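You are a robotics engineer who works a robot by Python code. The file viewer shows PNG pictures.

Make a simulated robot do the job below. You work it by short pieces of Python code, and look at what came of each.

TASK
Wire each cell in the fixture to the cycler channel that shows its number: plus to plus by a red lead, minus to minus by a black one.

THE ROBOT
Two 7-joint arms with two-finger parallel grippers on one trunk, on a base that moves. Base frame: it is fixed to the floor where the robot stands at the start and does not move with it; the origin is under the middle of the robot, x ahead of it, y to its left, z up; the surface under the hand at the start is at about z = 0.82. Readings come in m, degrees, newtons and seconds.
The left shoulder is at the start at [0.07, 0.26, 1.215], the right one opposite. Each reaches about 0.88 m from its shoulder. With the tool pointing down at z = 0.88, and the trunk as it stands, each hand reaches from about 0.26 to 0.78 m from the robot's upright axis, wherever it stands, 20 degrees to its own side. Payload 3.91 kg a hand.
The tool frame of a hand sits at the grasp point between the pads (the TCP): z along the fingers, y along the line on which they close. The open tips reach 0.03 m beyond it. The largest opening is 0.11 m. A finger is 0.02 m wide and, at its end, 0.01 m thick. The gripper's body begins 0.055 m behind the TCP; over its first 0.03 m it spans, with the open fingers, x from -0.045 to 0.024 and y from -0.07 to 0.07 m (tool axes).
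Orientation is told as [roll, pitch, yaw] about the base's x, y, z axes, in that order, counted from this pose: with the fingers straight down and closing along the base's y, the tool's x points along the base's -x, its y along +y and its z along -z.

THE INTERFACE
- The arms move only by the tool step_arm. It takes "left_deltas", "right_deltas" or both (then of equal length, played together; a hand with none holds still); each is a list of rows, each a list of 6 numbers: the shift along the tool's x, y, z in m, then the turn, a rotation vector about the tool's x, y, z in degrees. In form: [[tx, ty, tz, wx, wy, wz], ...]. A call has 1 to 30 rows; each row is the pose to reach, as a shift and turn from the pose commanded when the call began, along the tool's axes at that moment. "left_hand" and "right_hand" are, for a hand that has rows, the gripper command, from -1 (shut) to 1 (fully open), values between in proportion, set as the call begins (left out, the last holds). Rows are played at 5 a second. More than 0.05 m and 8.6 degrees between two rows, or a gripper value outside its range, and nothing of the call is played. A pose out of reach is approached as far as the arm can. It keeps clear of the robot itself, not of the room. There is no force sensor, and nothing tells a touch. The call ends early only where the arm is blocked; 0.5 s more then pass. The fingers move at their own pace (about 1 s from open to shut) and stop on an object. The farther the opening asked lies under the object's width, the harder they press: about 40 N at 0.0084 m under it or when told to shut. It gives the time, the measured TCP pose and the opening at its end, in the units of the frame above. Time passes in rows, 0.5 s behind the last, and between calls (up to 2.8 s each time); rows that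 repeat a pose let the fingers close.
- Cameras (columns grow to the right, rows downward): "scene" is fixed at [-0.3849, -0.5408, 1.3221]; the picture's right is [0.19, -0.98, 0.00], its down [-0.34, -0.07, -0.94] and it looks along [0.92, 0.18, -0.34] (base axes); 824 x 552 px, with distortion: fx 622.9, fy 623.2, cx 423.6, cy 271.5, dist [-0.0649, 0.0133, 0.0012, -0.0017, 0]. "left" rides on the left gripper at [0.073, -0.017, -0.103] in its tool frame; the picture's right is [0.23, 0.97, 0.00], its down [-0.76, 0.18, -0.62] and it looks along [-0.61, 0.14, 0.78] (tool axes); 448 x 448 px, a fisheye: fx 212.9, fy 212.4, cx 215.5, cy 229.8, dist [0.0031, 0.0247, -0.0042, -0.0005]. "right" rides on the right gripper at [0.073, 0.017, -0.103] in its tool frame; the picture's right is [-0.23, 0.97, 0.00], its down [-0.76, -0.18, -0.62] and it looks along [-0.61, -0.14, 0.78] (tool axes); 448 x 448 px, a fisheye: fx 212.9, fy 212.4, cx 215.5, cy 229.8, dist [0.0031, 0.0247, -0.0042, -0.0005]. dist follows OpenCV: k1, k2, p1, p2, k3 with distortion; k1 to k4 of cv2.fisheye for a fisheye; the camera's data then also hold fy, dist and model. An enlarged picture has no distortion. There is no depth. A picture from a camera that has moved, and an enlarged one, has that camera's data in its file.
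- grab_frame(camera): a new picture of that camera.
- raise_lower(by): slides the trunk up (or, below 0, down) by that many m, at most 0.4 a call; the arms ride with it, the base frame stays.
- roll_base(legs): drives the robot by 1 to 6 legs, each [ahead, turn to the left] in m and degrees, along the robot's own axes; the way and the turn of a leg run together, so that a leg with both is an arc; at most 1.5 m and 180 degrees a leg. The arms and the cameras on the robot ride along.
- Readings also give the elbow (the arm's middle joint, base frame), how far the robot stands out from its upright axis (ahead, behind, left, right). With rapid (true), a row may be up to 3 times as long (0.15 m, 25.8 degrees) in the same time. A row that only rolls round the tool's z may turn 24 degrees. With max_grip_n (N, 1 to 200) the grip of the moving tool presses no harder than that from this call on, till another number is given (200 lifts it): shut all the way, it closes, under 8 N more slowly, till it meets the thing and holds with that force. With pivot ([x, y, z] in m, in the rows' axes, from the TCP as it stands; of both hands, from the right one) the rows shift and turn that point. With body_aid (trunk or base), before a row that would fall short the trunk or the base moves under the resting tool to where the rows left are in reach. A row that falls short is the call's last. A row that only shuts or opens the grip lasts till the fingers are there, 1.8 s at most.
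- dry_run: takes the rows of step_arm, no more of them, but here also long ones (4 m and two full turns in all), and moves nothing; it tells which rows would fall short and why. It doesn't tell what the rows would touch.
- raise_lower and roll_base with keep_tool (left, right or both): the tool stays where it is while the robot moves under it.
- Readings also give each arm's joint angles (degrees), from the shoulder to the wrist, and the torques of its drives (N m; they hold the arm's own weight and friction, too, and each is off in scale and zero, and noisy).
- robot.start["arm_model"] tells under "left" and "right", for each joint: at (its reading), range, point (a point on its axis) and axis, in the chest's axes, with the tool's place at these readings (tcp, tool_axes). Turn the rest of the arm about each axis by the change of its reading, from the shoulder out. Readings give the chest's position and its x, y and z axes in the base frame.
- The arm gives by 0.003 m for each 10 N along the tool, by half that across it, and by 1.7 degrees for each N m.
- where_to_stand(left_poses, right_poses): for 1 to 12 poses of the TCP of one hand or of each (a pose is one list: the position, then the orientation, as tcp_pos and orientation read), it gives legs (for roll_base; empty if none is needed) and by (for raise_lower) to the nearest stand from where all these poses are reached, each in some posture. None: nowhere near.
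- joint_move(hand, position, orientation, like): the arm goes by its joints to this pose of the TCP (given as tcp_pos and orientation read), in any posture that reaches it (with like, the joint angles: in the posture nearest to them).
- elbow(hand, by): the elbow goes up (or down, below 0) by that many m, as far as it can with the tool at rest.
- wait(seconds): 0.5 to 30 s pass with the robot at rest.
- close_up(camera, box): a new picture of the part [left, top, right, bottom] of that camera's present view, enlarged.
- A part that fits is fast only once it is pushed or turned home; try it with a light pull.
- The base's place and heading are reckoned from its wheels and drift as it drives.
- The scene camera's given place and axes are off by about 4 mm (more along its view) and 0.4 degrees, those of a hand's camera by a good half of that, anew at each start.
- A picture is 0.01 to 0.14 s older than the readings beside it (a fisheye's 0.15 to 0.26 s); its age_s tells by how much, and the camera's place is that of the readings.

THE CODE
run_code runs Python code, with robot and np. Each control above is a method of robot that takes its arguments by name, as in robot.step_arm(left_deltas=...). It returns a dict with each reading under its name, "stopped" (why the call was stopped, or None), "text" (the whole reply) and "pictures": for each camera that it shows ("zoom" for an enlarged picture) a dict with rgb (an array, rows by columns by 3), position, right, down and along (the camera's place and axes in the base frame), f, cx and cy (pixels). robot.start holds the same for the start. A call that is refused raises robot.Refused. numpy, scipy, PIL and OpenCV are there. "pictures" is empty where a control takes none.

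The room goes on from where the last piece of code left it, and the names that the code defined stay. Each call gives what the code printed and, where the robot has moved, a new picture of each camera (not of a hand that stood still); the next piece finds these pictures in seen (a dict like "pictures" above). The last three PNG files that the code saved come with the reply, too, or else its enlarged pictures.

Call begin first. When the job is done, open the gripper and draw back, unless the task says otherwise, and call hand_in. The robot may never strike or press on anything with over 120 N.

Request:
begin()

```text
The code runs in /workdir/runs/start0.
t: 0.0
left_tcp_pos: [0.5791, 0.0689, 1.2505]
left_orientation: [0.0, 0.0, 0.0]
left_finger_gap: 0.1101
left_joint angles: [134.6, -9.6, -132.4, 53.9, -83.6, 63.3, 139.1]
left_joint torques: [20.78, 5.11, 3.35, -7.18, 0.02, 0.13, 0.19]
left_elbow: [0.3461, 0.1737, 1.4575]
right_tcp_pos: [0.3892, -0.4114, 1.1769]
right_orientation: [0.0, 0.0, -0.1]
right_finger_gap: 0.1099
right_joint angles: [-13.4, 135.6, 24.7, 122.3, -66.7, 38.8, 146.3]
right_joint torques: [13.06, 15.11, 4.16, -4.2, 0.02, -0.1, -0.08]
right_elbow: [0.1627, -0.5139, 1.4823]
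trunk travel left (down, up): [-0.725, 0.215]
robot x, y, heading: [0.0015, 0.0002, 0.1]
stands out: [0.633, 0.284, 0.325, 0.599]
chest position: [0.0001, -0.0002, 1.2144]
chest axes: [[1.0, 0.0, -0.0002], [0.0, 1.0, 0.0002], [0.0002, -0.0002, 1.0]]
at 0 s; pictures: scene, right, left
```

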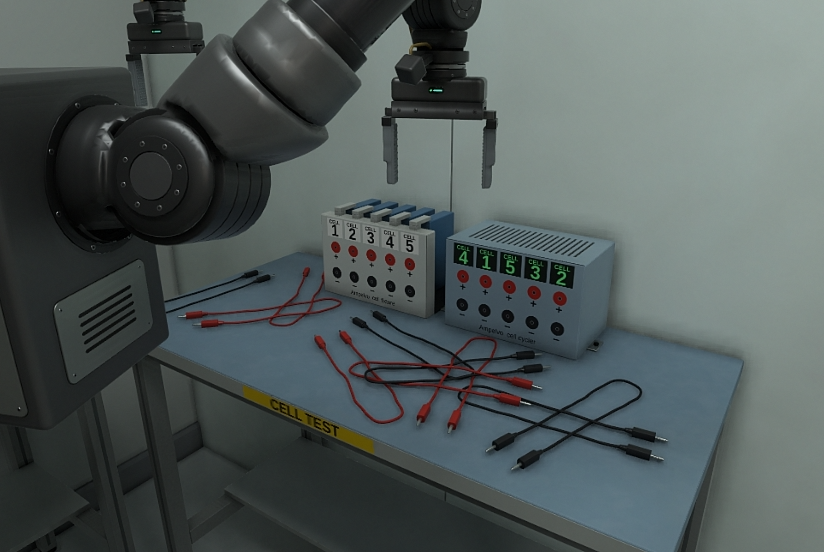

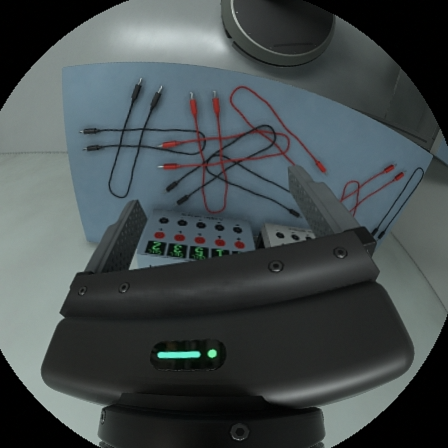

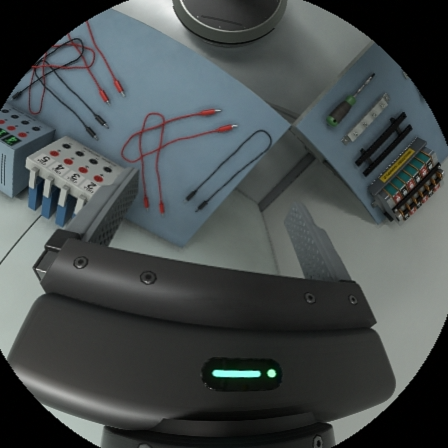

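```python
print(robot.start.keys())
print(robot.start['arm_model'])
for k,v in robot.start['pictures'].items():
    print(k,{a:(b if a!='rgb' else b.shape) for a,b in v.items()})
r=robot.close_up(camera='scene',box=[310,180,470,330])
print({a:(b if a!='rgb' else b.shape) for a,b in r['pictures']['zoom'].items()})
r=robot.close_up(camera='scene',box=[430,205,630,375])
r=robot.close_up(camera='scene',box=[290,290,690,490])
```

```text
dict_keys(['stopped', 'text', 't', 'left_tcp_pos', 'left_orientation', 'left_finger_gap', 'left_joint angles', 'left_joint torques', 'left_elbow', 'right_tcp_pos', 'right_orientation', 'right_finger_gap', 'right_joint angles', 'right_joint torques', 'right_elbow', 'trunk travel left (down, up)', 'robot x, y, heading', 'stands out', 'chest position', 'chest axes', 'pictures', 'arm_model'])
{'left': {'at': [134.61, -9.57, -132.43, 53.89, -83.65, 63.29, 139.06], 'range': [[-66.0, 170.0], [-23.0, 147.0], [-147.0, 147.0], [2.0, 144.0], [-84.0, 84.0], [-115.0, 115.0], [-172.0, 172.0]], 'point': [[0.0698, 0.188, 0.0], [0.0698, 0.2604, 0.0], [0.1495, 0.2415, 0.0787], [0.3474, 0.1749, 0.2446], [0.5264, 0.0249, 0.2608], [0.5787, 0.0703, 0.226], [0.5787, 0.0703, 0.171]], 'axis': [[0.0, -1.0, 0.0002], [-0.7024, 0.0001, 0.7118], [-0.7019, 0.1662, -0.6926], [0.5983, 0.6653, -0.4466], [-0.3392, -0.2947, -0.8933], [-0.6553, 0.7554, -0.0003], [-0.0003, 0.0002, 1.0]], 'slides': [False, False, False, False, False, False, False], 'tcp': [0.5788, 0.0702, 0.036], 'tool_axes': [[-1.0, 0.0, -0.0003], [0.0, 1.0, -0.0002], [0.0003, -0.0002, -1.0]]}, 'right': {'at': [-13.36, 135.55, 24.67, 122.32, -66.68, 38.79, 146.34], 'range': [[-66.0, 170.0], [-23.0, 147.0], [-147.0, 147.0], [2.0, 144.0], [-84.0, 84.0], [-115.0, 115.0], [-172.0, 172.0]], 'point': [[0.0698, -0.1875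, 0.0001], [0.0698, -0.2599, 0.0001], [0.0885, -0.3394, 0.079], [0.1617, -0.5156, 0.2653], [0.348, -0.3837, 0.2132], [0.3884, -0.4107, 0.1528], [0.3884, -0.4107, 0.0978]], 'axis': [[0.0, -1.0, 0.0002], [-0.973, 0.0, 0.231], [0.1649, -0.7001, 0.6948], [-0.2591, 0.6489, 0.7154], [0.6481, -0.4323, 0.6269], [0.5551, 0.8318, -0.0002], [0.0003, -0.0004, -1.0]], 'slides': [False, False, False, False, False, False, False], 'tcp': [0.3885, -0.4108, -0.0372], 'tool_axes': [[-1.0, 0.001, -0.0003], [0.001, 1.0, -0.0004], [0.0003, -0.0004, -1.0]]}}
scene {'position': array([-0.3849, -0.5408,  1.3221]), 'right': array([ 0.1906, -0.9817,  0.    ]), 'down': array([-0.338 , -0.0656, -0.9389]), 'along': array([ 0.9216,  0.1789, -0.3443]), 'f': 622.9, 'cx': 423.6, 'cy': 271.5, 'fy': 623.2, 'dist': array([-0.0649,  0.0133,  0.0012, -0.0017,  0.    ]), 'model': 'radial', 'age_s': 0.111, 'rgb': (552, 824, 3)}
right {'position': array([ 0.3162, -0.3945,  1.2808]), 'right': array([ 2.271e-01,  9.739e-01, -5.000e-04]), 'down': array([ 0.762 , -0.1773,  0.6227]), 'along': array([ 0.6064, -0.1418, -0.7824]), 'f': 212.9, 'cx': 215.5, 'cy': 229.8, 'fy': 212.4, 'dist': array([ 0.0031,  0.0247, -0.0042, -0.0005]), 'model': 'fisheye', 'age_s': 0.171, 'rgb': (448, 448, 3)}
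left {'position': array([0.507 , 0.0532, 1.3537]), 'right': array([-2.271e-01,  9.739e-01, -6.000e-04]), 'down': array([0.7616, 0.178 , 0.623 ]), 'along': array([ 0.6069,  0.141 , -0.7822]), 'f': 212.9, 'cx': 215.5, 'cy': 229.8, 'fy': 212.4, 'dist': array([ 0.0031,  0.0247, -0.0042, -0.0005]), 'model': 'fisheye', 'age_s': 0.198, 'rgb': (448, 448, 3)}
{'position': array([-0.3849, -0.5408,  1.3221]), 'right': array([ 0.1906, -0.9817,  0.    ]), 'down': array([-0.338 , -0.0656, -0.9389]), 'along': array([ 0.9216,  0.1789, -0.3443]), 'f': 2275.4, 'cx': 535.0, 'cy': 335.3, 'age_s': 0.111, 'rgb': (549, 824, 3)}
at 0 s; pictures: 002_zoom.png, 003_zoom.png, 004_zoom.png
```

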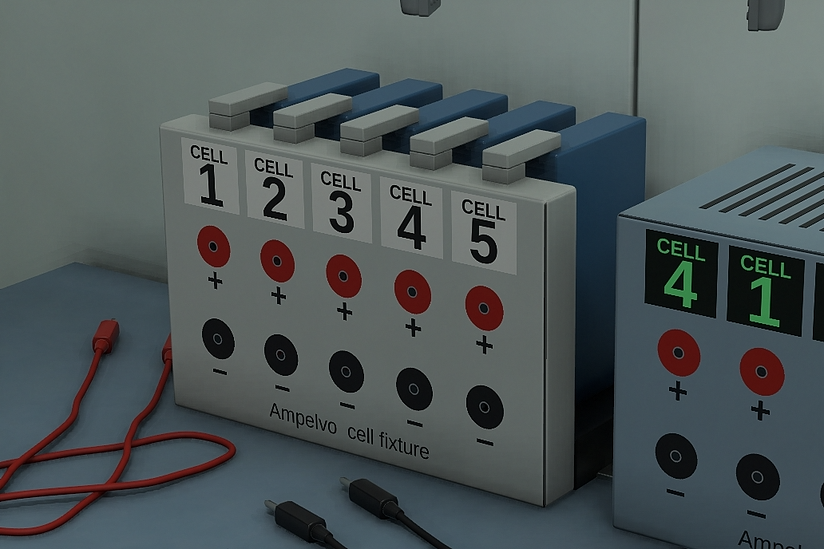

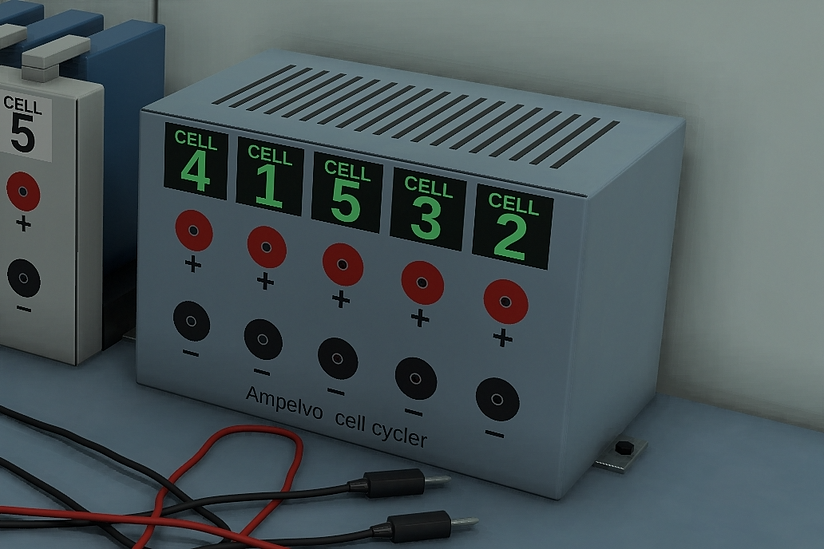

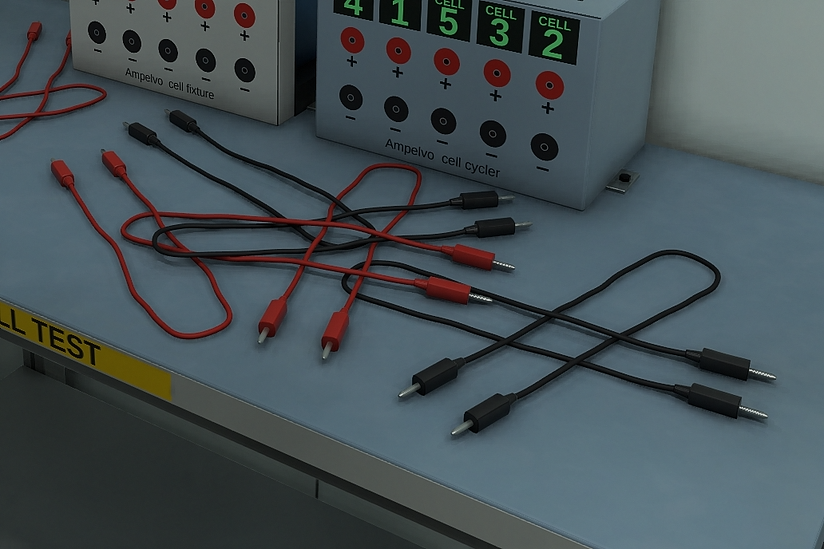

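```python
import cv2, numpy as np
from PIL import Image, ImageDraw
from scipy.spatial.transform import Rotation as Rot
np.set_printoptions(precision=4,suppress=True,linewidth=160)
R0=np.array([[-1,0,0],[0,1,0],[0,0,-1.]])
def ori2R(o): return Rot.from_euler('xyz',o,degrees=True).as_matrix()@R0
def R2ori(R): return Rot.from_matrix(R@R0.T).as_euler('xyz',degrees=True)
def camR(c):
    M=np.stack([c['right'],c['down'],c['along']],1).astype(float)
    u,s,vt=np.linalg.svd(M); return u@vt
def proj(c,P):
    P=np.asarray(P,float); sh=P.shape[:-1]; P=P.reshape(-1,3)
    X=(P-c['position'])@camR(c)
    f=c['f']; fy=c.get('fy',f); m=c.get('model')
    if m=='fisheye':
        r=np.hypot(X[:,0],X[:,1])+1e-12; th=np.arctan2(r,X[:,2]); k=c['dist']
        td=th*(1+k[0]*th**2+k[1]*th**4+k[2]*th**6+k[3]*th**8)
        x=X[:,0]/r*td; y=X[:,1]/r*td
    else:
        x=X[:,0]/X[:,2]; y=X[:,1]/X[:,2]
        if m=='radial':
            k1,k2,p1,p2,k3=c['dist']; r2=x*x+y*y; g=1+k1*r2+k2*r2**2+k3*r2**3
            x,y=x*g+2*p1*x*y+p2*(r2+2*x*x), y*g+p1*(r2+2*y*y)+2*p2*x*y
    return np.stack([f*x+c['cx'],fy*y+c['cy']],1).reshape(sh+(2,))
def ray(c,uv):
    uv=np.asarray(uv,float); sh=uv.shape[:-1]; uv=uv.reshape(-1,2)
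    f=c['f']; fy=c.get('fy',f); m=c.get('model')
    x=(uv[:,0]-c['cx'])/f; y=(uv[:,1]-c['cy'])/fy
    if m=='fisheye':
        td=np.hypot(x,y)+1e-12; th=td.copy(); k=c['dist']
        for i in range(20): th=td/(1+k[0]*th**2+k[1]*th**4+k[2]*th**6+k[3]*th**8)
        d=np.stack([x/td*np.sin(th),y/td*np.sin(th),np.cos(th)],1)
    else:
        if m=='radial':
            p=cv2.undistortPoints(np.stack([x,y],1).reshape(-1,1,2),np.eye(3),np.array(c['dist'],float)).reshape(-1,2); x,y=p[:,0],p[:,1]
        d=np.stack([x,y,np.ones_like(x)],1); d/=np.linalg.norm(d,axis=1,keepdims=True)
    return (d@camR(c).T).reshape(sh+(3,))
def onplane(c,uv,p0,n):
    d=ray(c,uv); n=np.asarray(n,float); t=((np.asarray(p0)-c['position'])@n)/(d@n)
    return c['position']+d*np.asarray(t)[...,None]
def onz(c,uv,z): return onplane(c,uv,[0,0,z],[0,0,1])
def tri(obs):
    A=np.zeros((3,3)); b=np.zeros(3)
    for c,uv in obs:
        d=ray(c,uv); M=np.eye(3)-np.outer(d,d); A+=M; b+=M@c['position']
    P=np.linalg.solve(A,b)
    return P,[float(np.linalg.norm(np.cross(P-c['position'],ray(c,uv)))) for c,uv in obs]
def warp(c,o,ex,ey,W,H):
    u,v=np.meshgrid(np.arange(W),np.arange(H))
    P=np.asarray(o)+u[...,None]*np.asarray(ex)+v[...,None]*np.asarray(ey)
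    m=proj(c,P).astype(np.float32)
    return cv2.remap(np.ascontiguousarray(c['rgb']),m[...,0],m[...,1],cv2.INTER_CUBIC)
def save(a,name): Image.fromarray(np.ascontiguousarray(a)).save(name)
S0=robot.start['pictures']
ims=[warp(S0[k],[0.95,0.6,0.82],[0,-0.002,0],[-0.002,0,0],750,500) for k in ['scene','right','left']]
for i,a in enumerate(ims): save(a,f'top{i}.png')
for n,uv in dict(fixL=(324,290),fixR=(426,318),cycL=(445,323),cycR=(576,359),cycRB=(603,330),tabFR=(742,361),edge1=(170,350),edge2=(670,551),tabBL=(303,253)).items():
    print(n,onz(S0['scene'],uv,0.82))
```

```text
fixL [ 0.8038 -0.0901  0.82  ]
fixR [ 0.7022 -0.3345  0.82  ]
cycL [ 0.6865 -0.3745  0.82  ]
cycR [ 0.5849 -0.6166  0.82  ]
cycRB [ 0.7111 -0.6708  0.82  ]
tabFR [ 0.6285 -0.8983  0.82  ]
edge1 [0.4821 0.0809 0.82  ]
edge2 [ 0.1621 -0.7023  0.82  ]
tabBL [1.0353 0.0484 0.82  ]
at 0 s; pictures: top0.png, top1.png, top2.png
```

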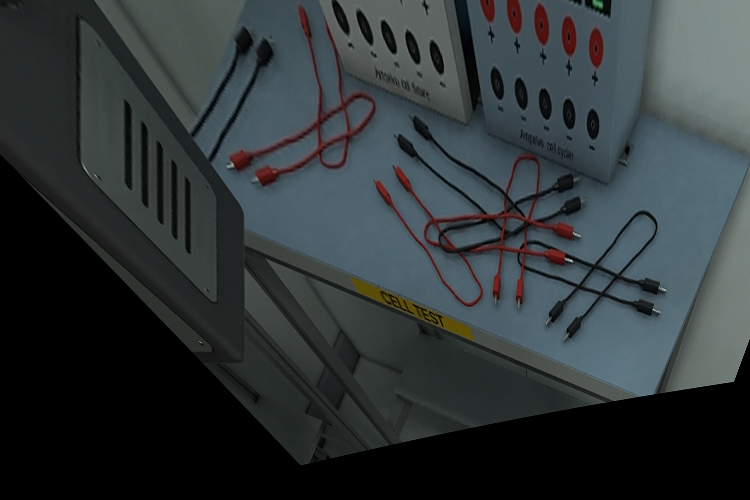

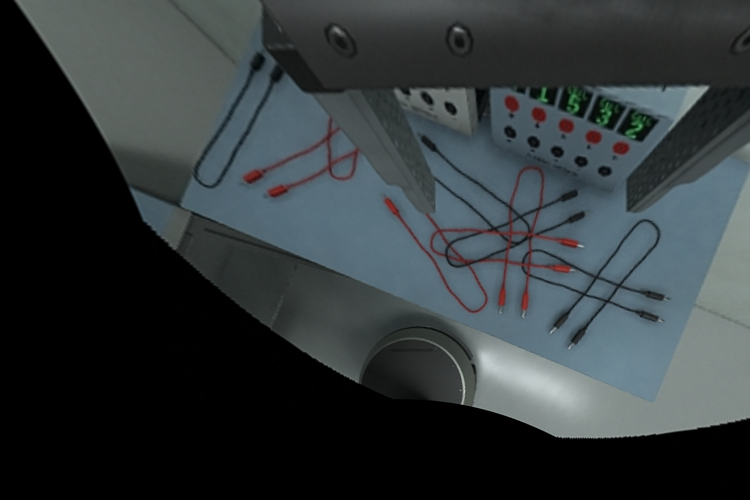

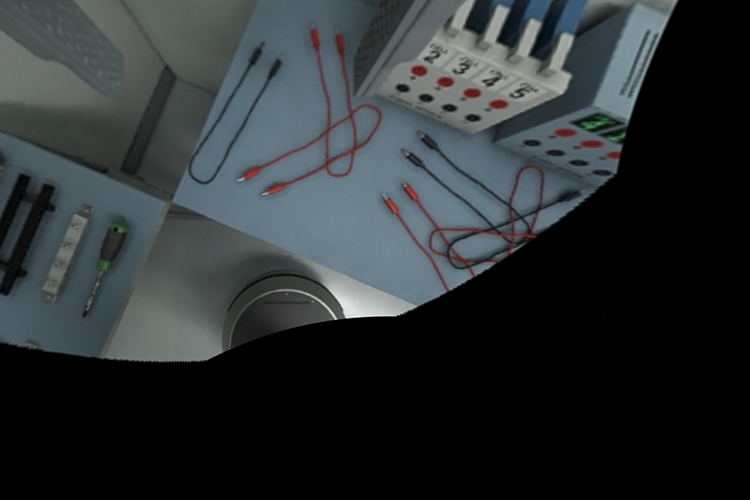

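```python
import time,datetime
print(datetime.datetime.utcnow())
r=robot.roll_base(legs=[[0,-22.5],[0.05,0]])
print(r['text'])
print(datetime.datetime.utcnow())
```

```text
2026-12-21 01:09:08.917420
t: 2.8
left_tcp_pos: [0.6107, -0.1698, 1.2505]
left_orientation: [0.1, 0.1, -21.9]
left_finger_gap: 0.1101
left_joint angles: [134.6, -9.7, -132.7, 53.8, -83.7, 63.5, 138.9]
left_joint torques: [20.73, 4.71, 3.12, -6.4, -0.06, 0.03, 0.25]
left_elbow: [0.4341, 0.0158, 1.4569]
right_tcp_pos: [0.2534, -0.545, 1.1758]
right_orientation: [0.1, 0.2, -21.9]
right_finger_gap: 0.1099
right_joint angles: [-13.4, 135.6, 24.7, 122.3, -66.7, 38.8, 146.3]
right_joint torques: [13.62, 15.4, 4.13, -4.01, -0.03, -0.11, -0.08]
right_elbow: [0.0047, -0.5581, 1.4792]
trunk travel left (down, up): [-0.725, 0.215]
robot x, y, heading: [0.044, -0.0187, -21.9]
stands out: [0.634, 0.284, 0.325, 0.599]
chest position: [0.0459, -0.0191, 1.2142]
chest axes: [[0.9279, -0.3728, -0.0002], [0.3728, 0.9279, 0.0004], [0.0, -0.0005, 1.0]]
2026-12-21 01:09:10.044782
at 3 s; pictures: scene, right, left
```

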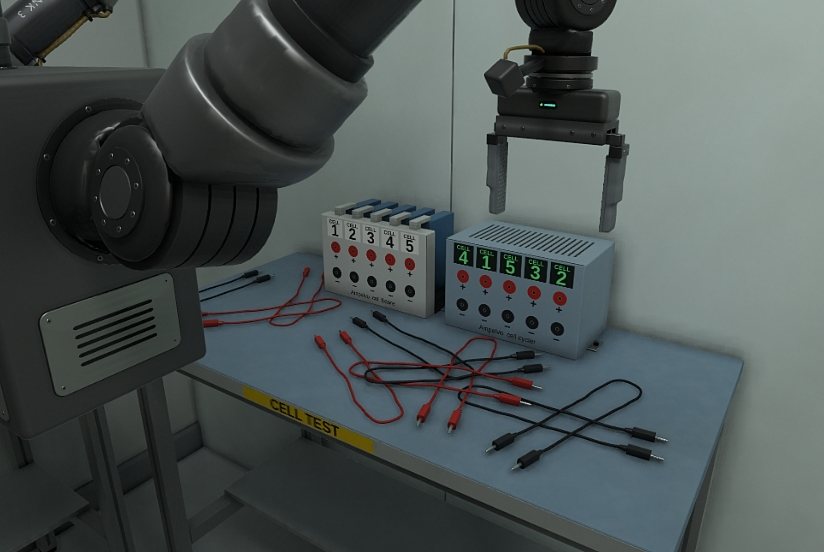

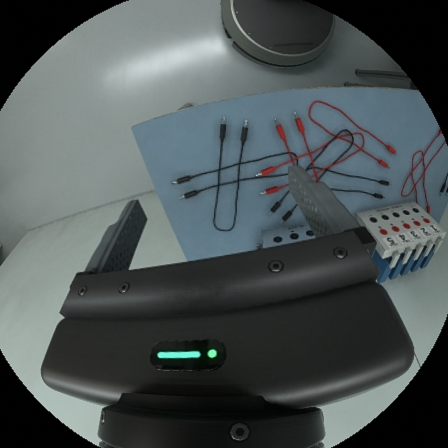

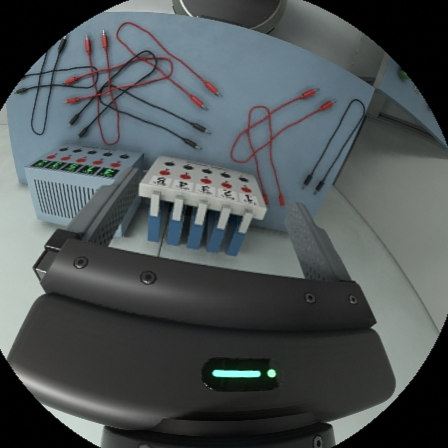

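```python
PSI=-22.3
RB=Rot.from_euler('z',PSI,degrees=True).as_matrix()  # bench -> base
last=r
def camB(c):
    d=dict(c)
    for k in ['position','right','down','along']: d[k]=RB.T@np.asarray(c[k],float)
    return d
def pose(h,r=None):
    r=r or last
    return RB.T@np.array(r[h+'_tcp_pos']), RB.T@ori2R(r[h+'_orientation'])
def tR(yaw,tilt,roll=0):
    # fingers lean forward (toward direction yaw) by tilt
    return (Rot.from_euler('z',yaw,degrees=True)*Rot.from_euler('x',roll,degrees=True)*Rot.from_euler('y',-tilt,degrees=True)).as_matrix()@R0
def descR(R):
    y,rl,p=Rot.from_matrix(R@R0.T).as_euler('ZXY',degrees=True); return np.array([y,-p,rl])
AM=robot.start['arm_model']
def fk(h,q,full=False):
    m=AM[h]; R=np.eye(3); t=np.zeros(3); ax=[]; pt=[]
    for i in range(7):
        a=np.array(m['axis'][i]); a=a/np.linalg.norm(a); p=np.array(m['point'][i])
        ax.append(R@a); pt.append(R@p+t)
        Ri=Rot.from_rotvec(a*np.radians(q[i]-m['at'][i])).as_matrix()
        t=t+R@(p-Ri@p); R=R@Ri
    P=R@np.array(m['tcp'])+t; Rt=R@np.array(m['tool_axes']).T
    return (P,Rt,np.array(ax),np.array(pt)) if full else (P,Rt)
def chest(r=None):
    r=r or last
    return RB.T@np.array(r['chest position']), RB.T@np.array(r['chest axes']).T
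for h in ['left','right']:
    P,R=fk(h,last[h+'_joint angles']); cp,cR=chest(); print(cp+cR@P,descR(cR@R),pose(h)[0],descR(pose(h)[1]))
print(chest())
print(tR(0,30))
def ik(h,P,R,q0,ch=None,it=80,mid=0.0):
    cp,cR=ch or chest(); P=cR.T@(P-cp); R=cR.T@R
    lo,hi=np.array(AM[h]['range']).T; q=np.array(q0,float)
    for k in range(it):
        p,Rt,ax,pt=fk(h,q,True)
        e=np.r_[P-p,0.3*Rot.from_matrix(R@Rt.T).as_rotvec()]
        J=np.vstack([np.cross(ax,p-pt).T,0.3*ax.T])
        Ji=J.T@np.linalg.inv(J@J.T+1e-4*np.eye(6))
        dq=Ji@e
        if mid and k<it-10:
            s=(q-(lo+hi)/2)/((hi-lo)/2); dq+=(np.eye(7)-Ji@J)@(-mid*s**5)
        m=np.abs(dq).max()
        if m>0.3: dq*=0.3/m
        q=np.clip(q+np.degrees(dq),lo+1,hi-1)
        if not mid and np.linalg.norm(e)<1e-4: break
    p,Rt,ax,pt=fk(h,q,True)
    err=np.linalg.norm(np.r_[P-p,0.3*Rot.from_matrix(R@Rt.T).as_rotvec()])
    return q,err,cp+cR@pt[3],float(np.min(np.minimum(q-lo,hi-q)))
rng=np.random.default_rng(0)
def ikall(h,P,R,n=20,ch=None):
    lo,hi=np.array(AM[h]['range']).T; out=[]
    for i in range(n):
        q,e,el,mg=ik(h,P,R,rng.uniform(lo,hi),ch,it=70,mid=0.5)
        if e<1e-3 and not any(np.abs(q-o[0]).max()<15 for o in out): out.append((q,el,mg))
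    return sorted(out,key=lambda o:-o[2])
for h,P in [('left',[0.74,0.1,0.89]),('right',[0.74,-0.2,0.89])]:
    print(h)
    for q,el,mg in ikall(h,np.array(P),tR(0,35)): print(q.round(0),el,round(mg))
```

```text
[0.628  0.0744 1.2498] [ 0.4306 -0.0718  0.1193] [0.6295 0.0746 1.2505] [ 0.3998 -0.1     0.1   ]
[ 0.4412 -0.4082  1.1768] [ 0.3996 -0.0169 -0.0441] [ 0.4413 -0.4081  1.1758] [ 0.3997 -0.2     0.1   ]
(array([ 0.0497, -0.0003,  1.2142]), array([[ 1.    , -0.0072,  0.0002],
       [ 0.0072,  1.    , -0.0005],
       [-0.0002,  0.0004,  1.    ]]))
[[-0.866  0.     0.5  ]
 [ 0.     1.     0.   ]
 [-0.5    0.    -0.866]]
left
[ 51.   5. -33.  73. -64. -75.  94.] [0.4273 0.2809 0.9954] 20
[ 38.  -4. -29.  80.  23. -85.   5.] [0.3712 0.2188 0.9347] 19
right
[ 37.   4.  -6.  84. -46. -84.  52.] [ 0.3739 -0.2814  0.9315] 27
[ 66.  26. -66.  80. -67. -47. 122.] [ 0.4493 -0.4002  1.0844] 17
at 3 s; pictures: none, as the robot has not moved
```

```python
cmd={h:pose(h) for h in ['left','right']}
def path(P0,R0_,wps,ds=0.04,da=8.0):
    out=[]
    for P1,R1 in wps:
        P1=np.asarray(P1,float); rv=Rot.from_matrix(R0_.T@R1).as_rotvec()
        n=int(max(1,np.ceil(np.linalg.norm(P1-P0)/ds-1e-6),np.ceil(np.degrees(np.linalg.norm(rv))/da-1e-6)))
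        for i in range(1,n+1): out.append((P0+(P1-P0)*i/n,R0_@Rot.from_rotvec(rv*i/n).as_matrix()))
        P0,R0_=P1,R1
    return out
def rows(P0,R0_,ps):
    return [list(map(float,np.r_[R0_.T@(P-P0),np.degrees(Rot.from_matrix(R0_.T@R).as_rotvec())])) for P,R in ps]
def stat(h):
    P,R=pose(h); return f"{h} P={P} ytr={descR(R).round(1)} gap={last[h+'_finger_gap']} q={np.round(last[h+'_joint angles']).astype(int).tolist()} el={(RB.T@np.array(last[h+'_elbow'])).round(2)}"
class Stop(Exception): pass
def go(h,wps,grip=None,ds=0.04,da=8.0,hold=0,quiet=False,check=True,**kw):
    global last
    if isinstance(wps,tuple): wps=[wps]
    ps=path(*cmd[h],wps,ds,da); ps+= [ps[-1]]*hold
    while ps:
        ch,ps=ps[:30],ps[30:]
        a={h+'_deltas':rows(*cmd[h],ch)}
        if grip is not None: a[h+'_hand']=float(grip)
        last=robot.step_arm(**a,**kw)
        cmd[h]=ch[-1]
        P,R=pose(h); e=np.linalg.norm(P-cmd[h][0]); ea=np.degrees(Rot.from_matrix(R.T@cmd[h][1]).magnitude())
        if last['stopped'] or (check and (e>0.006 or ea>3)):
            print('STOP',last['stopped'],e,ea); print(last['text']); 
            if last['stopped']: cmd[h]=pose(h)
            raise Stop()
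    if not quiet: print(stat(h))
    return last
def dry(h,wps):
    if isinstance(wps,tuple): wps=[wps]
    r=robot.dry_run(**{h+'_deltas':rows(*cmd[h],path(*cmd[h],wps,0.15,25))}); return r['text']
def jm(h,P,R,like=None):
    global last
    a=dict(hand=h,position=list(map(float,RB@np.asarray(P))),orientation=list(map(float,R2ori(RB@R))))
    if like is not None: a['like']=list(map(float,like))
    last=robot.joint_move(**a); cmd[h]=(np.asarray(P,float),R)
    if last['stopped']: print(last['text']); cmd[h]=pose(h); raise Stop()
    print(stat(h))
print(dry('left',(np.array([0.62,0.33,1.05]),tR(0,0))))
print(dry('right',(np.array([0.60,-0.25,1.05]),tR(0,0))))
for h,P in [('left',[0.62,0.33,1.05]),('right',[0.60,-0.25,1.05])]:
    print(h)
    for q,el,mg in ikall(h,np.array(P),tR(0,0)): print(q.round(0),el,round(mg))
```

```text
every row is in reach
right hand would fall short: row 2 (row 2: joint 1, 2, 5 at its end (1 is at the shoulder); short by 0.018 m and 0.0 degrees; another posture of the arm reaches the last pose; with body_aid the robot looks for a place from which the rows are in reach)
left
[ 117.   34. -121.   88.  -76.   23.  141.] [0.4151 0.4532 1.3509] 8
right
[ 117.   30. -117.   97.  -75.   22.  155.] [ 0.4341 -0.4202  1.3577] 9
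at 3 s; pictures: scene
```

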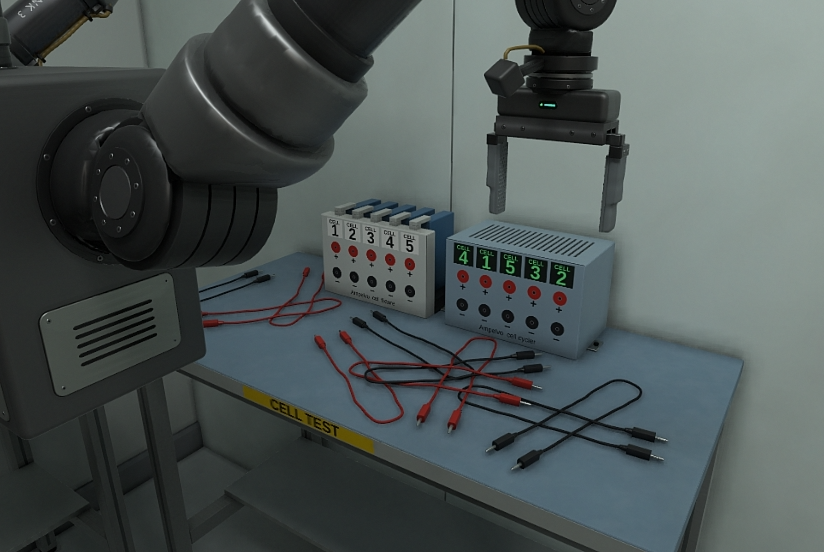

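```python
go('left',(np.array([0.62,0.33,1.08]),tR(0,0)))
jm('right',[0.55,-0.25,1.15],tR(0,0),like=[117,30,-117,97,-75,22,155])
go('right',(np.array([0.60,-0.25,1.08]),tR(0,0)))
print(last['text'])
r=robot.close_up(camera='right',box=[120,20,320,220])
print({a:(b if a!='rgb' else b.shape) for a,b in r['pictures']['zoom'].items()})
```

```text
left P=[0.6165 0.3301 1.0803] ytr=[-0.1 -0.1 -0.3] gap=0.1101 q=[125, 31, -131, 90, -69, 30, 143] el=[0.4  0.44 1.4 ]
Traceback (most recent call last):
  File "code6", line 3, in <module>
    jm('right',[0.55,-0.25,1.15],tR(0,0),like=[117,30,-117,97,-75,22,155])
    ~~^^^^^^^^^^^^^^^^^^^^^^^^^^^^^^^^^^^^^^^^^^^^^^^^^^^^^^^^^^^^^^^^^^^^
  File "code5", line 40, in jm
    last=robot.joint_move(**a); cmd[h]=(np.asarray(P,float),R)
Refused: it found no way there; nothing moved
at 5 s; pictures: scene, left
```

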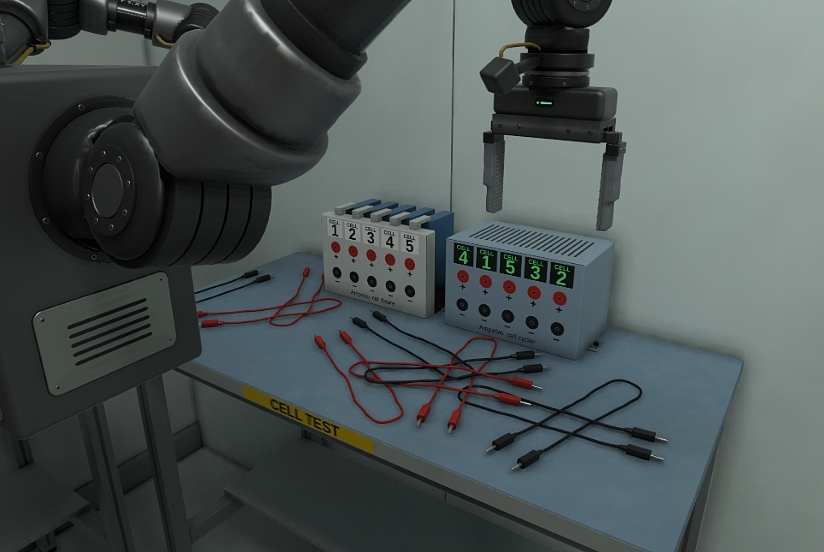

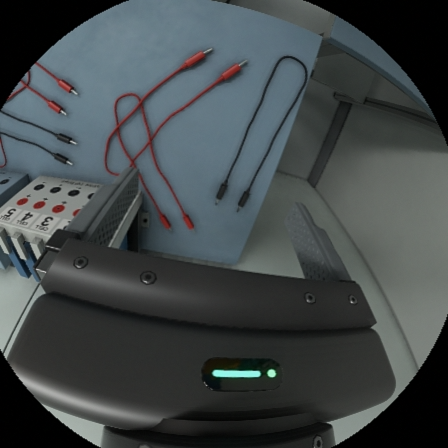

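```python
print(last['text'])
for P,tl in [([0.45,-0.45,1.12],0),([0.45,-0.45,1.12],30),([0.5,-0.35,1.1],35)]:
    print(P,tl)
    for q,el,mg in ikall('right',np.array(P),tR(0,tl),n=40): print(q.round(0),el,round(mg))
```

```text
t: 4.8
left_tcp_pos: [0.6957, 0.0715, 1.0803]
left_orientation: [-0.3, 0.1, -22.4]
left_finger_gap: 0.1101
left_joint angles: [125.4, 31.4, -130.8, 90.1, -69.3, 29.8, 142.9]
left_joint torques: [21.21, -4.97, 6.89, -3.62, -0.11, 0.03, 0.14]
left_elbow: [0.536, 0.2565, 1.3955]
right_tcp_pos: [0.2539, -0.5443, 1.1778]
right_orientation: [0.0, 0.0, -22.0]
right_finger_gap: 0.1099
right_joint angles: [-13.5, 135.5, 24.7, 122.5, -66.6, 38.6, 146.5]
right_joint torques: [12.5, 15.42, 4.13, -4.11, 0.0, -0.13, -0.05]
right_elbow: [0.0029, -0.5588, 1.4844]
left joints allow a turn about the tool's z of: [320.0, -30.0]
trunk travel left (down, up): [-0.725, 0.215]
robot x, y, heading: [0.0436, -0.0185, -21.9]
stands out: [0.623, 0.284, 0.521, 0.599]
chest position: [0.0445, -0.0201, 1.2165]
chest axes: [[0.9279, -0.3729, -0.0002], [0.3729, 0.9279, -0.0002], [0.0002, 0.0001, 1.0]]
[0.45, -0.45, 1.12] 0
[-18. 131.  17. 121. -63.  30. 141.] [ 0.2287 -0.5388  1.4518] 16
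[134. -10. 111. 121.  56.  31. 158.] [ 0.399  -0.2217  1.4717] 13
[0.45, -0.45, 1.12] 30
[  5. 123.  -1. 139. -49.  -1. 146.] [ 0.1349 -0.5804  1.4216] 5
[140.  -2. 107. 139.  64.   1. 135.] [ 0.3721 -0.2779  1.5005] 5
[0.5, -0.35, 1.1] 35
at 5 s; pictures: none, as the robot has not moved
```

```python
def rodr(a,th):
    K=np.array([[0,-a[2],a[1]],[a[2],0,-a[0]],[-a[1],a[0],0]])
    return np.eye(3)+np.sin(th)[:,None,None]*K+(1-np.cos(th))[:,None,None]*(K@K)
def fkb(h,Q):
    m=AM[h]; n=len(Q); R=np.tile(np.eye(3),(n,1,1)); t=np.zeros((n,3)); ax=[]; pt=[]
    for i in range(7):
        a=np.array(m['axis'][i]); a=a/np.linalg.norm(a); p=np.array(m['point'][i])
        ax.append(R@a); pt.append(R@p+t)
        Ri=rodr(a,np.radians(Q[:,i]-m['at'][i]))
        t=t+np.einsum('nij,nj->ni',R,p-Ri@p); R=R@Ri
    return R@np.array(m['tcp'])+t, R@np.array(m['tool_axes']).T, np.stack(ax,1), np.stack(pt,1)
def ikb(h,P,R,Q,ch=None,it=60):
    cp,cR=ch or chest(); P=cR.T@(np.asarray(P)-cp); R=cR.T@R
    lo,hi=np.array(AM[h]['range']).T; Q=np.array(Q,float)
    for k in range(it+1):
        p,Rt,ax,pt=fkb(h,Q)
        e=np.c_[P-p,0.3*Rot.from_matrix(R@Rt.transpose(0,2,1)).as_rotvec()]
        if k==it: break
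        J=np.concatenate([np.cross(ax,p[:,None]-pt),0.3*ax],2).transpose(0,2,1)
        for rep in range(2):
            dq=(J.transpose(0,2,1)@np.linalg.solve(J@J.transpose(0,2,1)+3e-4*np.eye(6),e[...,None]))[...,0]
            bl=((Q<=lo+.01)&(dq<0))|((Q>=hi-.01)&(dq>0)); J=J*(~bl)[:,None,:]
        m=np.abs(dq).max(1,keepdims=True); dq*=np.minimum(1,0.4/(m+1e-9))
        Q=np.clip(Q+np.degrees(dq),lo,hi)
    return Q,np.linalg.norm(e,axis=1),cp+pt[:,3]@cR.T,np.minimum(Q-lo,hi-Q).min(1)
def ikall(h,P,R,n=200,ch=None,sep=25):
    lo,hi=np.array(AM[h]['range']).T
    Q,e,el,mg=ikb(h,P,R,rng.uniform(lo,hi,(n,7)),ch); out=[]
    for i in np.argsort(-mg):
        if e[i]<1e-3 and not any(np.abs(Q[i]-o[0]).max()<sep for o in out): out.append((Q[i],el[i],mg[i]))
    return out
t0=time.time()
for P,tl in [([0.45,-0.45,1.12],0),([0.55,-0.45,1.08],0),([0.55,-0.35,1.05],35),([0.74,-0.2,0.88],35)]:
    print(P,tl)
    for q,el,mg in ikall('right',np.array(P),tR(0,tl)): print(q.round(0),el,round(mg))
print(time.time()-t0)
```

```text
[0.45, -0.45, 1.12] 0
[-19. 129.  20. 121. -66.  30. 141.] [ 0.2299 -0.5455  1.4432] 18
[143.  -6. 124. 122.  40.  32. 156.] [ 0.3629 -0.2468  1.5085] 16
[125. -12.  99. 120.  70.  29. 160.] [ 0.4297 -0.2094  1.4307] 11
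[ 153.   58. -142.  120.  -81.   27.  140.] [ 0.2408 -0.573   1.3967] 3
[-15. 145.  -1. 122. -41.  32. 144.] [ 0.2305 -0.4784  1.5079] 2
[157.   8. 147. 122.   8.  34. 151.] [ 0.2924 -0.3283  1.5484] 0
[0.55, -0.45, 1.08] 0
[-40. 135.  31. 101. -65.  28. 134.] [ 0.3223 -0.5179  1.4102] 12
[ 133.   50. -136.   99.  -76.   24.  131.] [ 0.3259 -0.5363  1.3786] 8
[135.   0. 137. 104.  36.  35. 169.] [ 0.4026 -0.2819  1.4699] 3
[-34. 147.   8. 103. -40.  34. 142.] [ 0.3249 -0.4639  1.4641] 0
[0.55, -0.35, 1.05] 35
[132. -12. 135. 134.  51. -23. 159.] [ 0.4119 -0.2028  1.4529] 10
[-39. 134.  28. 134. -43. -23. 162.] [ 0.3167 -0.5211  1.4118] 10
[ 130.   55. -131.  134.  -60.  -23.  162.] [ 0.3181 -0.555   1.3535] 10
[-59. 122.  63. 134. -69. -23. 163.] [ 0.3218 -0.5664  1.3189] 7
[ 110.   60. -101.  134.  -77.  -22.  163.] [ 0.3271 -0.5723  1.2848] 7
[117. -22. 111. 134.  77. -22. 159.] [ 0.4483 -0.1457  1.3695] 1
[0.74, -0.2, 0.88] 35
[  83.   26. -100.   82.  -53.  -32.  138.] [ 0.4708 -0.3987  1.1667] 31
[ 37.   6.  -9.  83. -47. -81.  57.] [ 0.3738 -0.2955  0.936 ] 29
[ 34.   3.  -9.  86. -22. -84.  30.] [ 0.3562 -0.2726  0.9192] 26
[ 33.  -1. -12.  86.  12. -84.  -0.] [ 0.3501 -0.2494  0.9145] 22
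[ 66.  26. -69.  79. -64. -46. 122.] [ 0.4482 -0.4014  1.0861] 20
[ 44.  12. -19.  79. -65. -74.  82.] [ 0.3982 -0.3309  0.9673] 19
[  96.   20. -127.   84.  -40.  -23.  153.] [ 0.4851 -0.3652  1.2349] 19
[ 36.  -9. -10.  81.  55. -80. -44.] [ 0.3646 -0.1974  0.9329] 14
[ 40. -18.   4.  78.  68. -70. -69.] [ 0.3751 -0.1442  0.9604] 5
1.2765347957611084
at 5 s; pictures: none, as the robot has not moved
```

```python
cands=[([0.55,-0.45,1.10],0,[133,50,-136,99,-76,24,131]),
       ([0.55,-0.35,1.08],35,[120,55,-120,134,-65,-23,162]),
       ([0.55,-0.50,1.10],20,[120,60,-120,110,-70,0,140]),
       ([0.5,-0.60,1.05],20,[120,70,-120,100,-70,0,120])]
for P,tl,lk in cands:
    try:
        jm('right',P,tR(0,tl),like=lk); print('ok',P,tl); break
    except robot.Refused as e: print(P,tl,e)
```

```text
right P=[ 0.5504 -0.4508  1.0998] ytr=[-0.1 -0.  -0.1] gap=0.1099 q=[135, 50, -134, 98, -80, 26, 130] el=[ 0.32 -0.53  1.38]
ok [0.55, -0.45, 1.1] 0
at 10 s; pictures: scene, right
```

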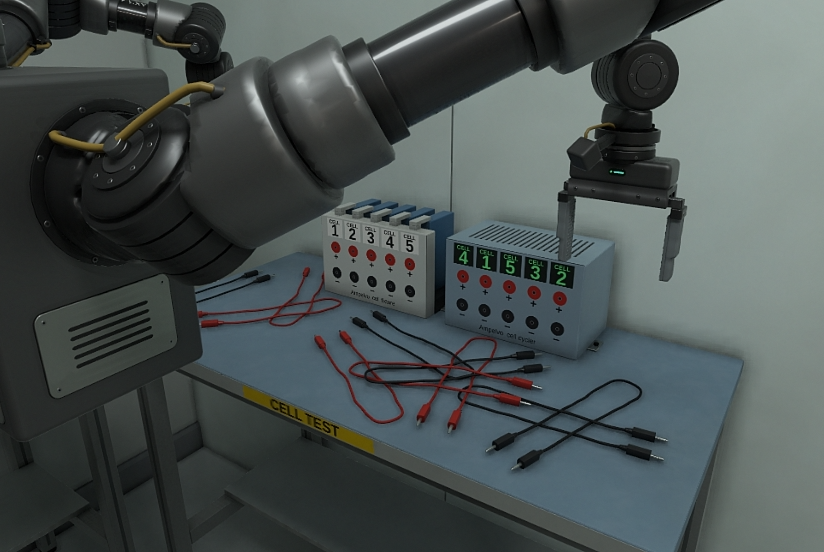

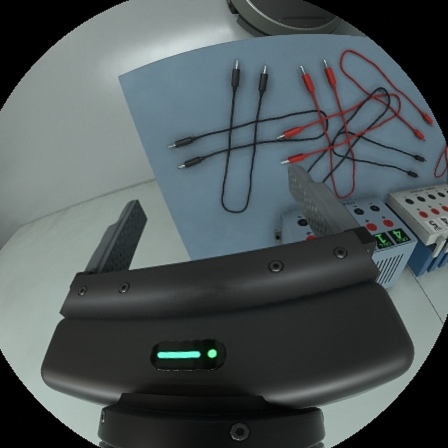

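```python
cmd['left']=pose('left')
go('right',(np.array([0.62,-0.2,1.05]),tR(0,0)))
def zoom(cam,box):
    r=robot.close_up(camera=cam,box=[int(round(b)) for b in box]); return camB(r['pictures']['zoom'])
def frame(cam):
    r=robot.grab_frame(camera=cam); return camB(r['pictures'][cam])
c=frame('right')
z=zoom('right',[120,20,320,220])
print({a:(b if a!='rgb' else b.shape) for a,b in z.items()})
print({a:(b if a!='rgb' else b.shape) for a,b in c.items()})
```

```text
right P=[ 0.6196 -0.1979  1.0498] ytr=[ 0.  -0.1 -0.2] gap=0.1099 q=[118, 20, -121, 91, -69, 26, 159] el=[ 0.45 -0.36  1.37]
{'position': array([ 0.5467, -0.1814,  1.1518]), 'right': array([ 0.2281,  0.9737, -0.0017]), 'down': array([ 0.7639, -0.1779,  0.6202]), 'along': array([ 0.6036, -0.1428, -0.7844]), 'f': 280.4, 'cx': 211.7, 'cy': 460.8, 'age_s': 0.179, 'rgb': (448, 448, 3)}
{'position': array([ 0.5467, -0.1814,  1.1518]), 'right': array([ 0.2281,  0.9737, -0.0017]), 'down': array([ 0.7639, -0.1779,  0.6202]), 'along': array([ 0.6036, -0.1428, -0.7844]), 'f': 212.9, 'cx': 215.5, 'cy': 229.8, 'fy': 212.4, 'dist': array([ 0.0031,  0.0247, -0.0042, -0.0005]), 'model': 'fisheye', 'age_s': 0.179, 'rgb': (448, 448, 3)}
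at 12 s; pictures: scene, right, 017_zoom.png
```

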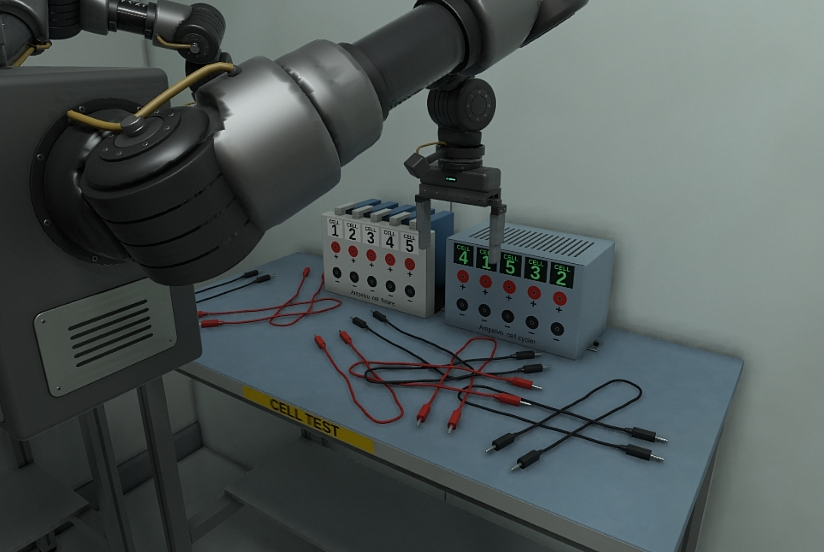

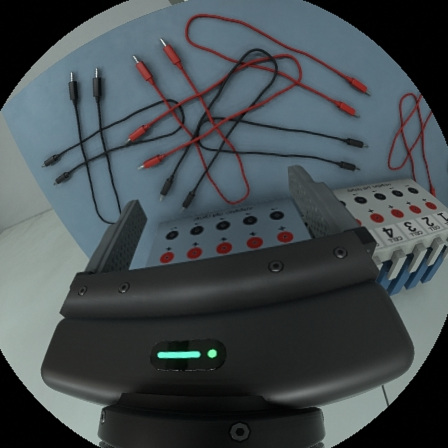

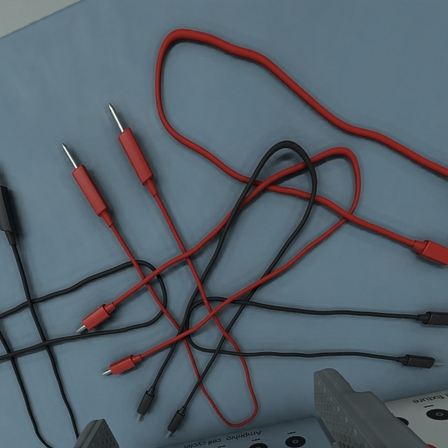

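```python
def hires(cam,P,nt=(2,2),c=None):
    c=c or frame(cam); H,W=P.shape[:2]; out=np.zeros((H,W,3),np.uint8); h_,w_=c['rgb'].shape[:2]
    uv=proj(c,P); out[:]=cv2.remap(np.ascontiguousarray(c['rgb']),uv[...,0].astype(np.float32),uv[...,1].astype(np.float32),cv2.INTER_CUBIC)
    for i in range(nt[0]):
        for j in range(nt[1]):
            s=(slice(i*H//nt[0],(i+1)*H//nt[0]),slice(j*W//nt[1],(j+1)*W//nt[1]))
            m=uv[s].reshape(-1,2); lo=np.maximum(m.min(0)-2,0); hi=np.minimum(m.max(0)+2,[w_-1,h_-1])
            if (hi-lo).min()<4: continue
            try: z=zoom(cam,[lo[0],lo[1],hi[0],hi[1]])
            except robot.Refused as e: continue
            m=proj(z,P[s]).astype(np.float32); zh,zw=z['rgb'].shape[:2]
            ok=(m[...,0]>=0)&(m[...,0]<=zw-1)&(m[...,1]>=0)&(m[...,1]<=zh-1)&(((P[s]-z['position'])@z['along'])>0)
            w=cv2.remap(np.ascontiguousarray(z['rgb']),m[...,0],m[...,1],cv2.INTER_CUBIC,borderMode=cv2.BORDER_REPLICATE)
            out[s][ok]=w[ok]
    return out
def grid(o,ex,ey,W,H):
    u,v=np.meshgrid(np.arange(W),np.arange(H)); return np.asarray(o)+u[...,None]*np.asarray(ex)+v[...,None]*np.asarray(ey)
def bright(a,g=0.7): return (255*(a/255.)**g).astype(np.uint8)
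def top(cam,u0,u1,v0,v1,res=0.0005,z=0.827,nt=(3,3),name='top.png',step=0.05):
    W=int((v1-v0)/res); H=int((u1-u0)/res)
    a=bright(hires(cam,grid([u1,v1,z],[0,-res,0],[-res,0,0],W,H),nt))
    im=Image.fromarray(a); d=ImageDraw.Draw(im)
    for u in np.arange(np.ceil(u0/step)*step,u1,step):
        y=(u1-u)/res; d.text((2,y-5),f'{u:.2f}',fill='yellow')
        for v in np.arange(np.ceil(v0/step)*step,v1,step):
            x=(v1-v)/res; d.line([x-2,y,x+2,y],fill='yellow'); d.line([x,y-2,x,y+2],fill='yellow')
    for v in np.arange(np.ceil(v0/step)*step,v1,step): d.text(((v1-v)/res-12,2),f'{v:.2f}',fill='yellow')
    im.save(name); return a
t0=time.time()
a=top('right',0.40,0.80,-0.45,0.10,name='topR.png',nt=(3,4))
a=top('left',0.40,0.90,0.10,0.60,name='topL.png',nt=(3,3))
print(time.time()-t0)
```

```text
17.650952100753784
at 12 s; pictures: topR.png, topL.png
```

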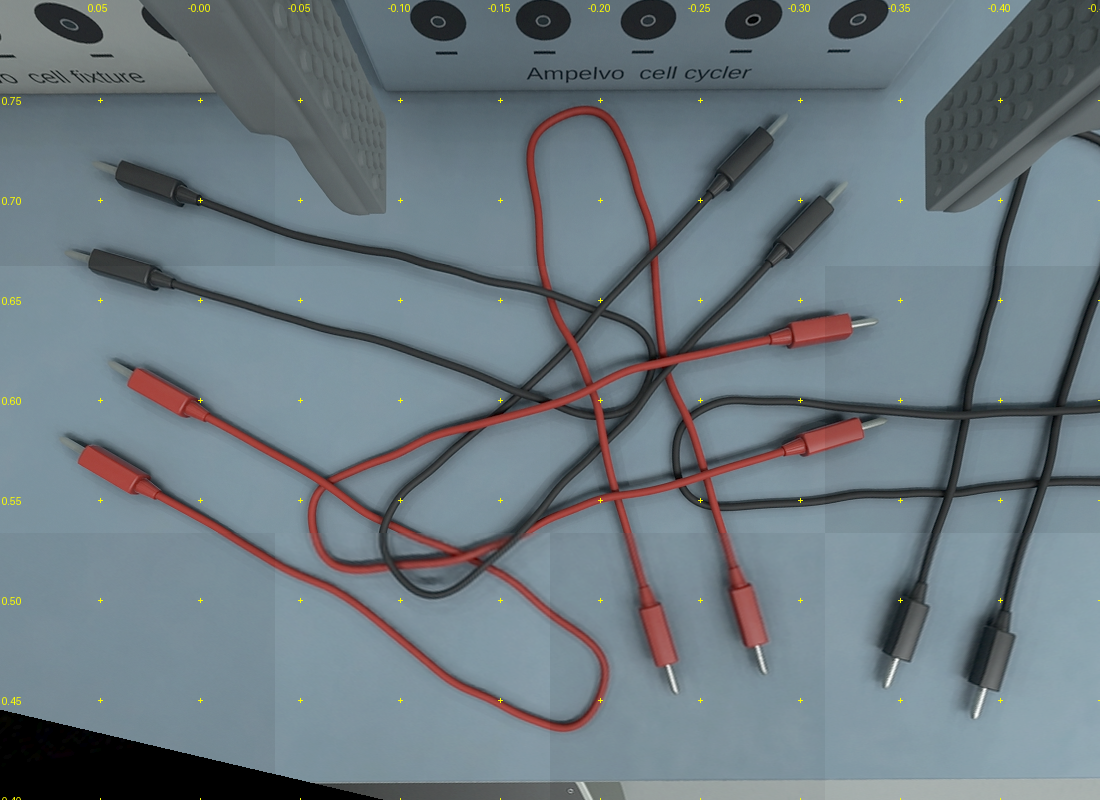

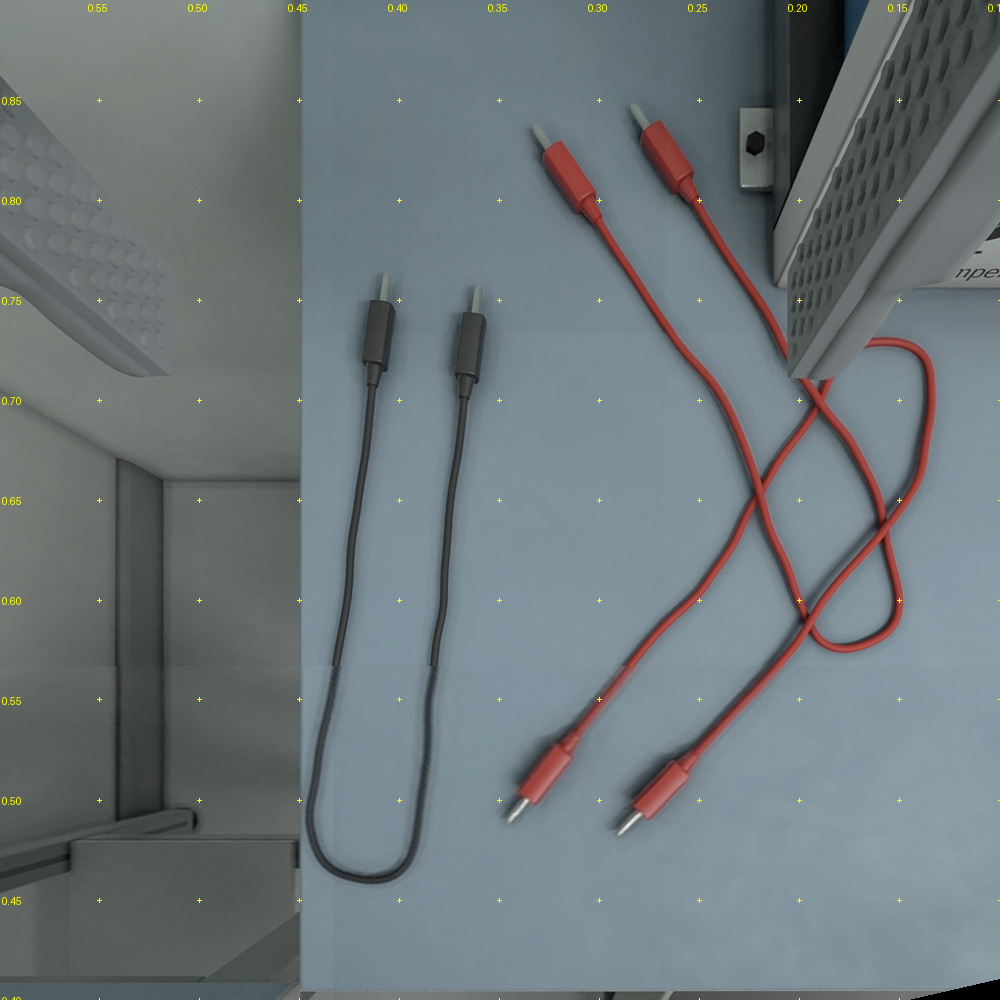

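```python
print(dry('right',(np.array([0.66,-0.2,0.93]),tR(0,35))))
go('right',(np.array([0.66,-0.2,0.93]),tR(0,35)))
def front(cam,v0,v1,z0,z1,u=0.76,res=0.0003,nt=(2,3),name='front.png',step=0.02):
    W=int((v1-v0)/res); H=int((z1-z0)/res)
    a=bright(hires(cam,grid([u,v1,z1],[0,-res,0],[0,0,-res],W,H),nt))
    im=Image.fromarray(a); d=ImageDraw.Draw(im)
    for z in np.arange(np.ceil(z0/step)*step,z1,step): d.text((2,(z1-z)/res-5),f'-{z:.2f}',fill='yellow')
    for v in np.arange(np.ceil(v0/step)*step,v1,step): d.text(((v1-v)/res-12,2),f'{v:.2f}',fill='yellow'); d.line([(v1-v)/res,12,(v1-v)/res,18],fill='yellow')
    im.save(name); return a
a=front('right',-0.36,-0.07,0.81,0.99)
```

```text
every row is in reach
right P=[ 0.661  -0.2005  0.9287] ytr=[-0.1 35.1  0. ] gap=0.1099 q=[99, 28, -118, 106, -56, -33, 165] el=[ 0.47 -0.41  1.26]
at 14 s; pictures: scene, right, front.png
```

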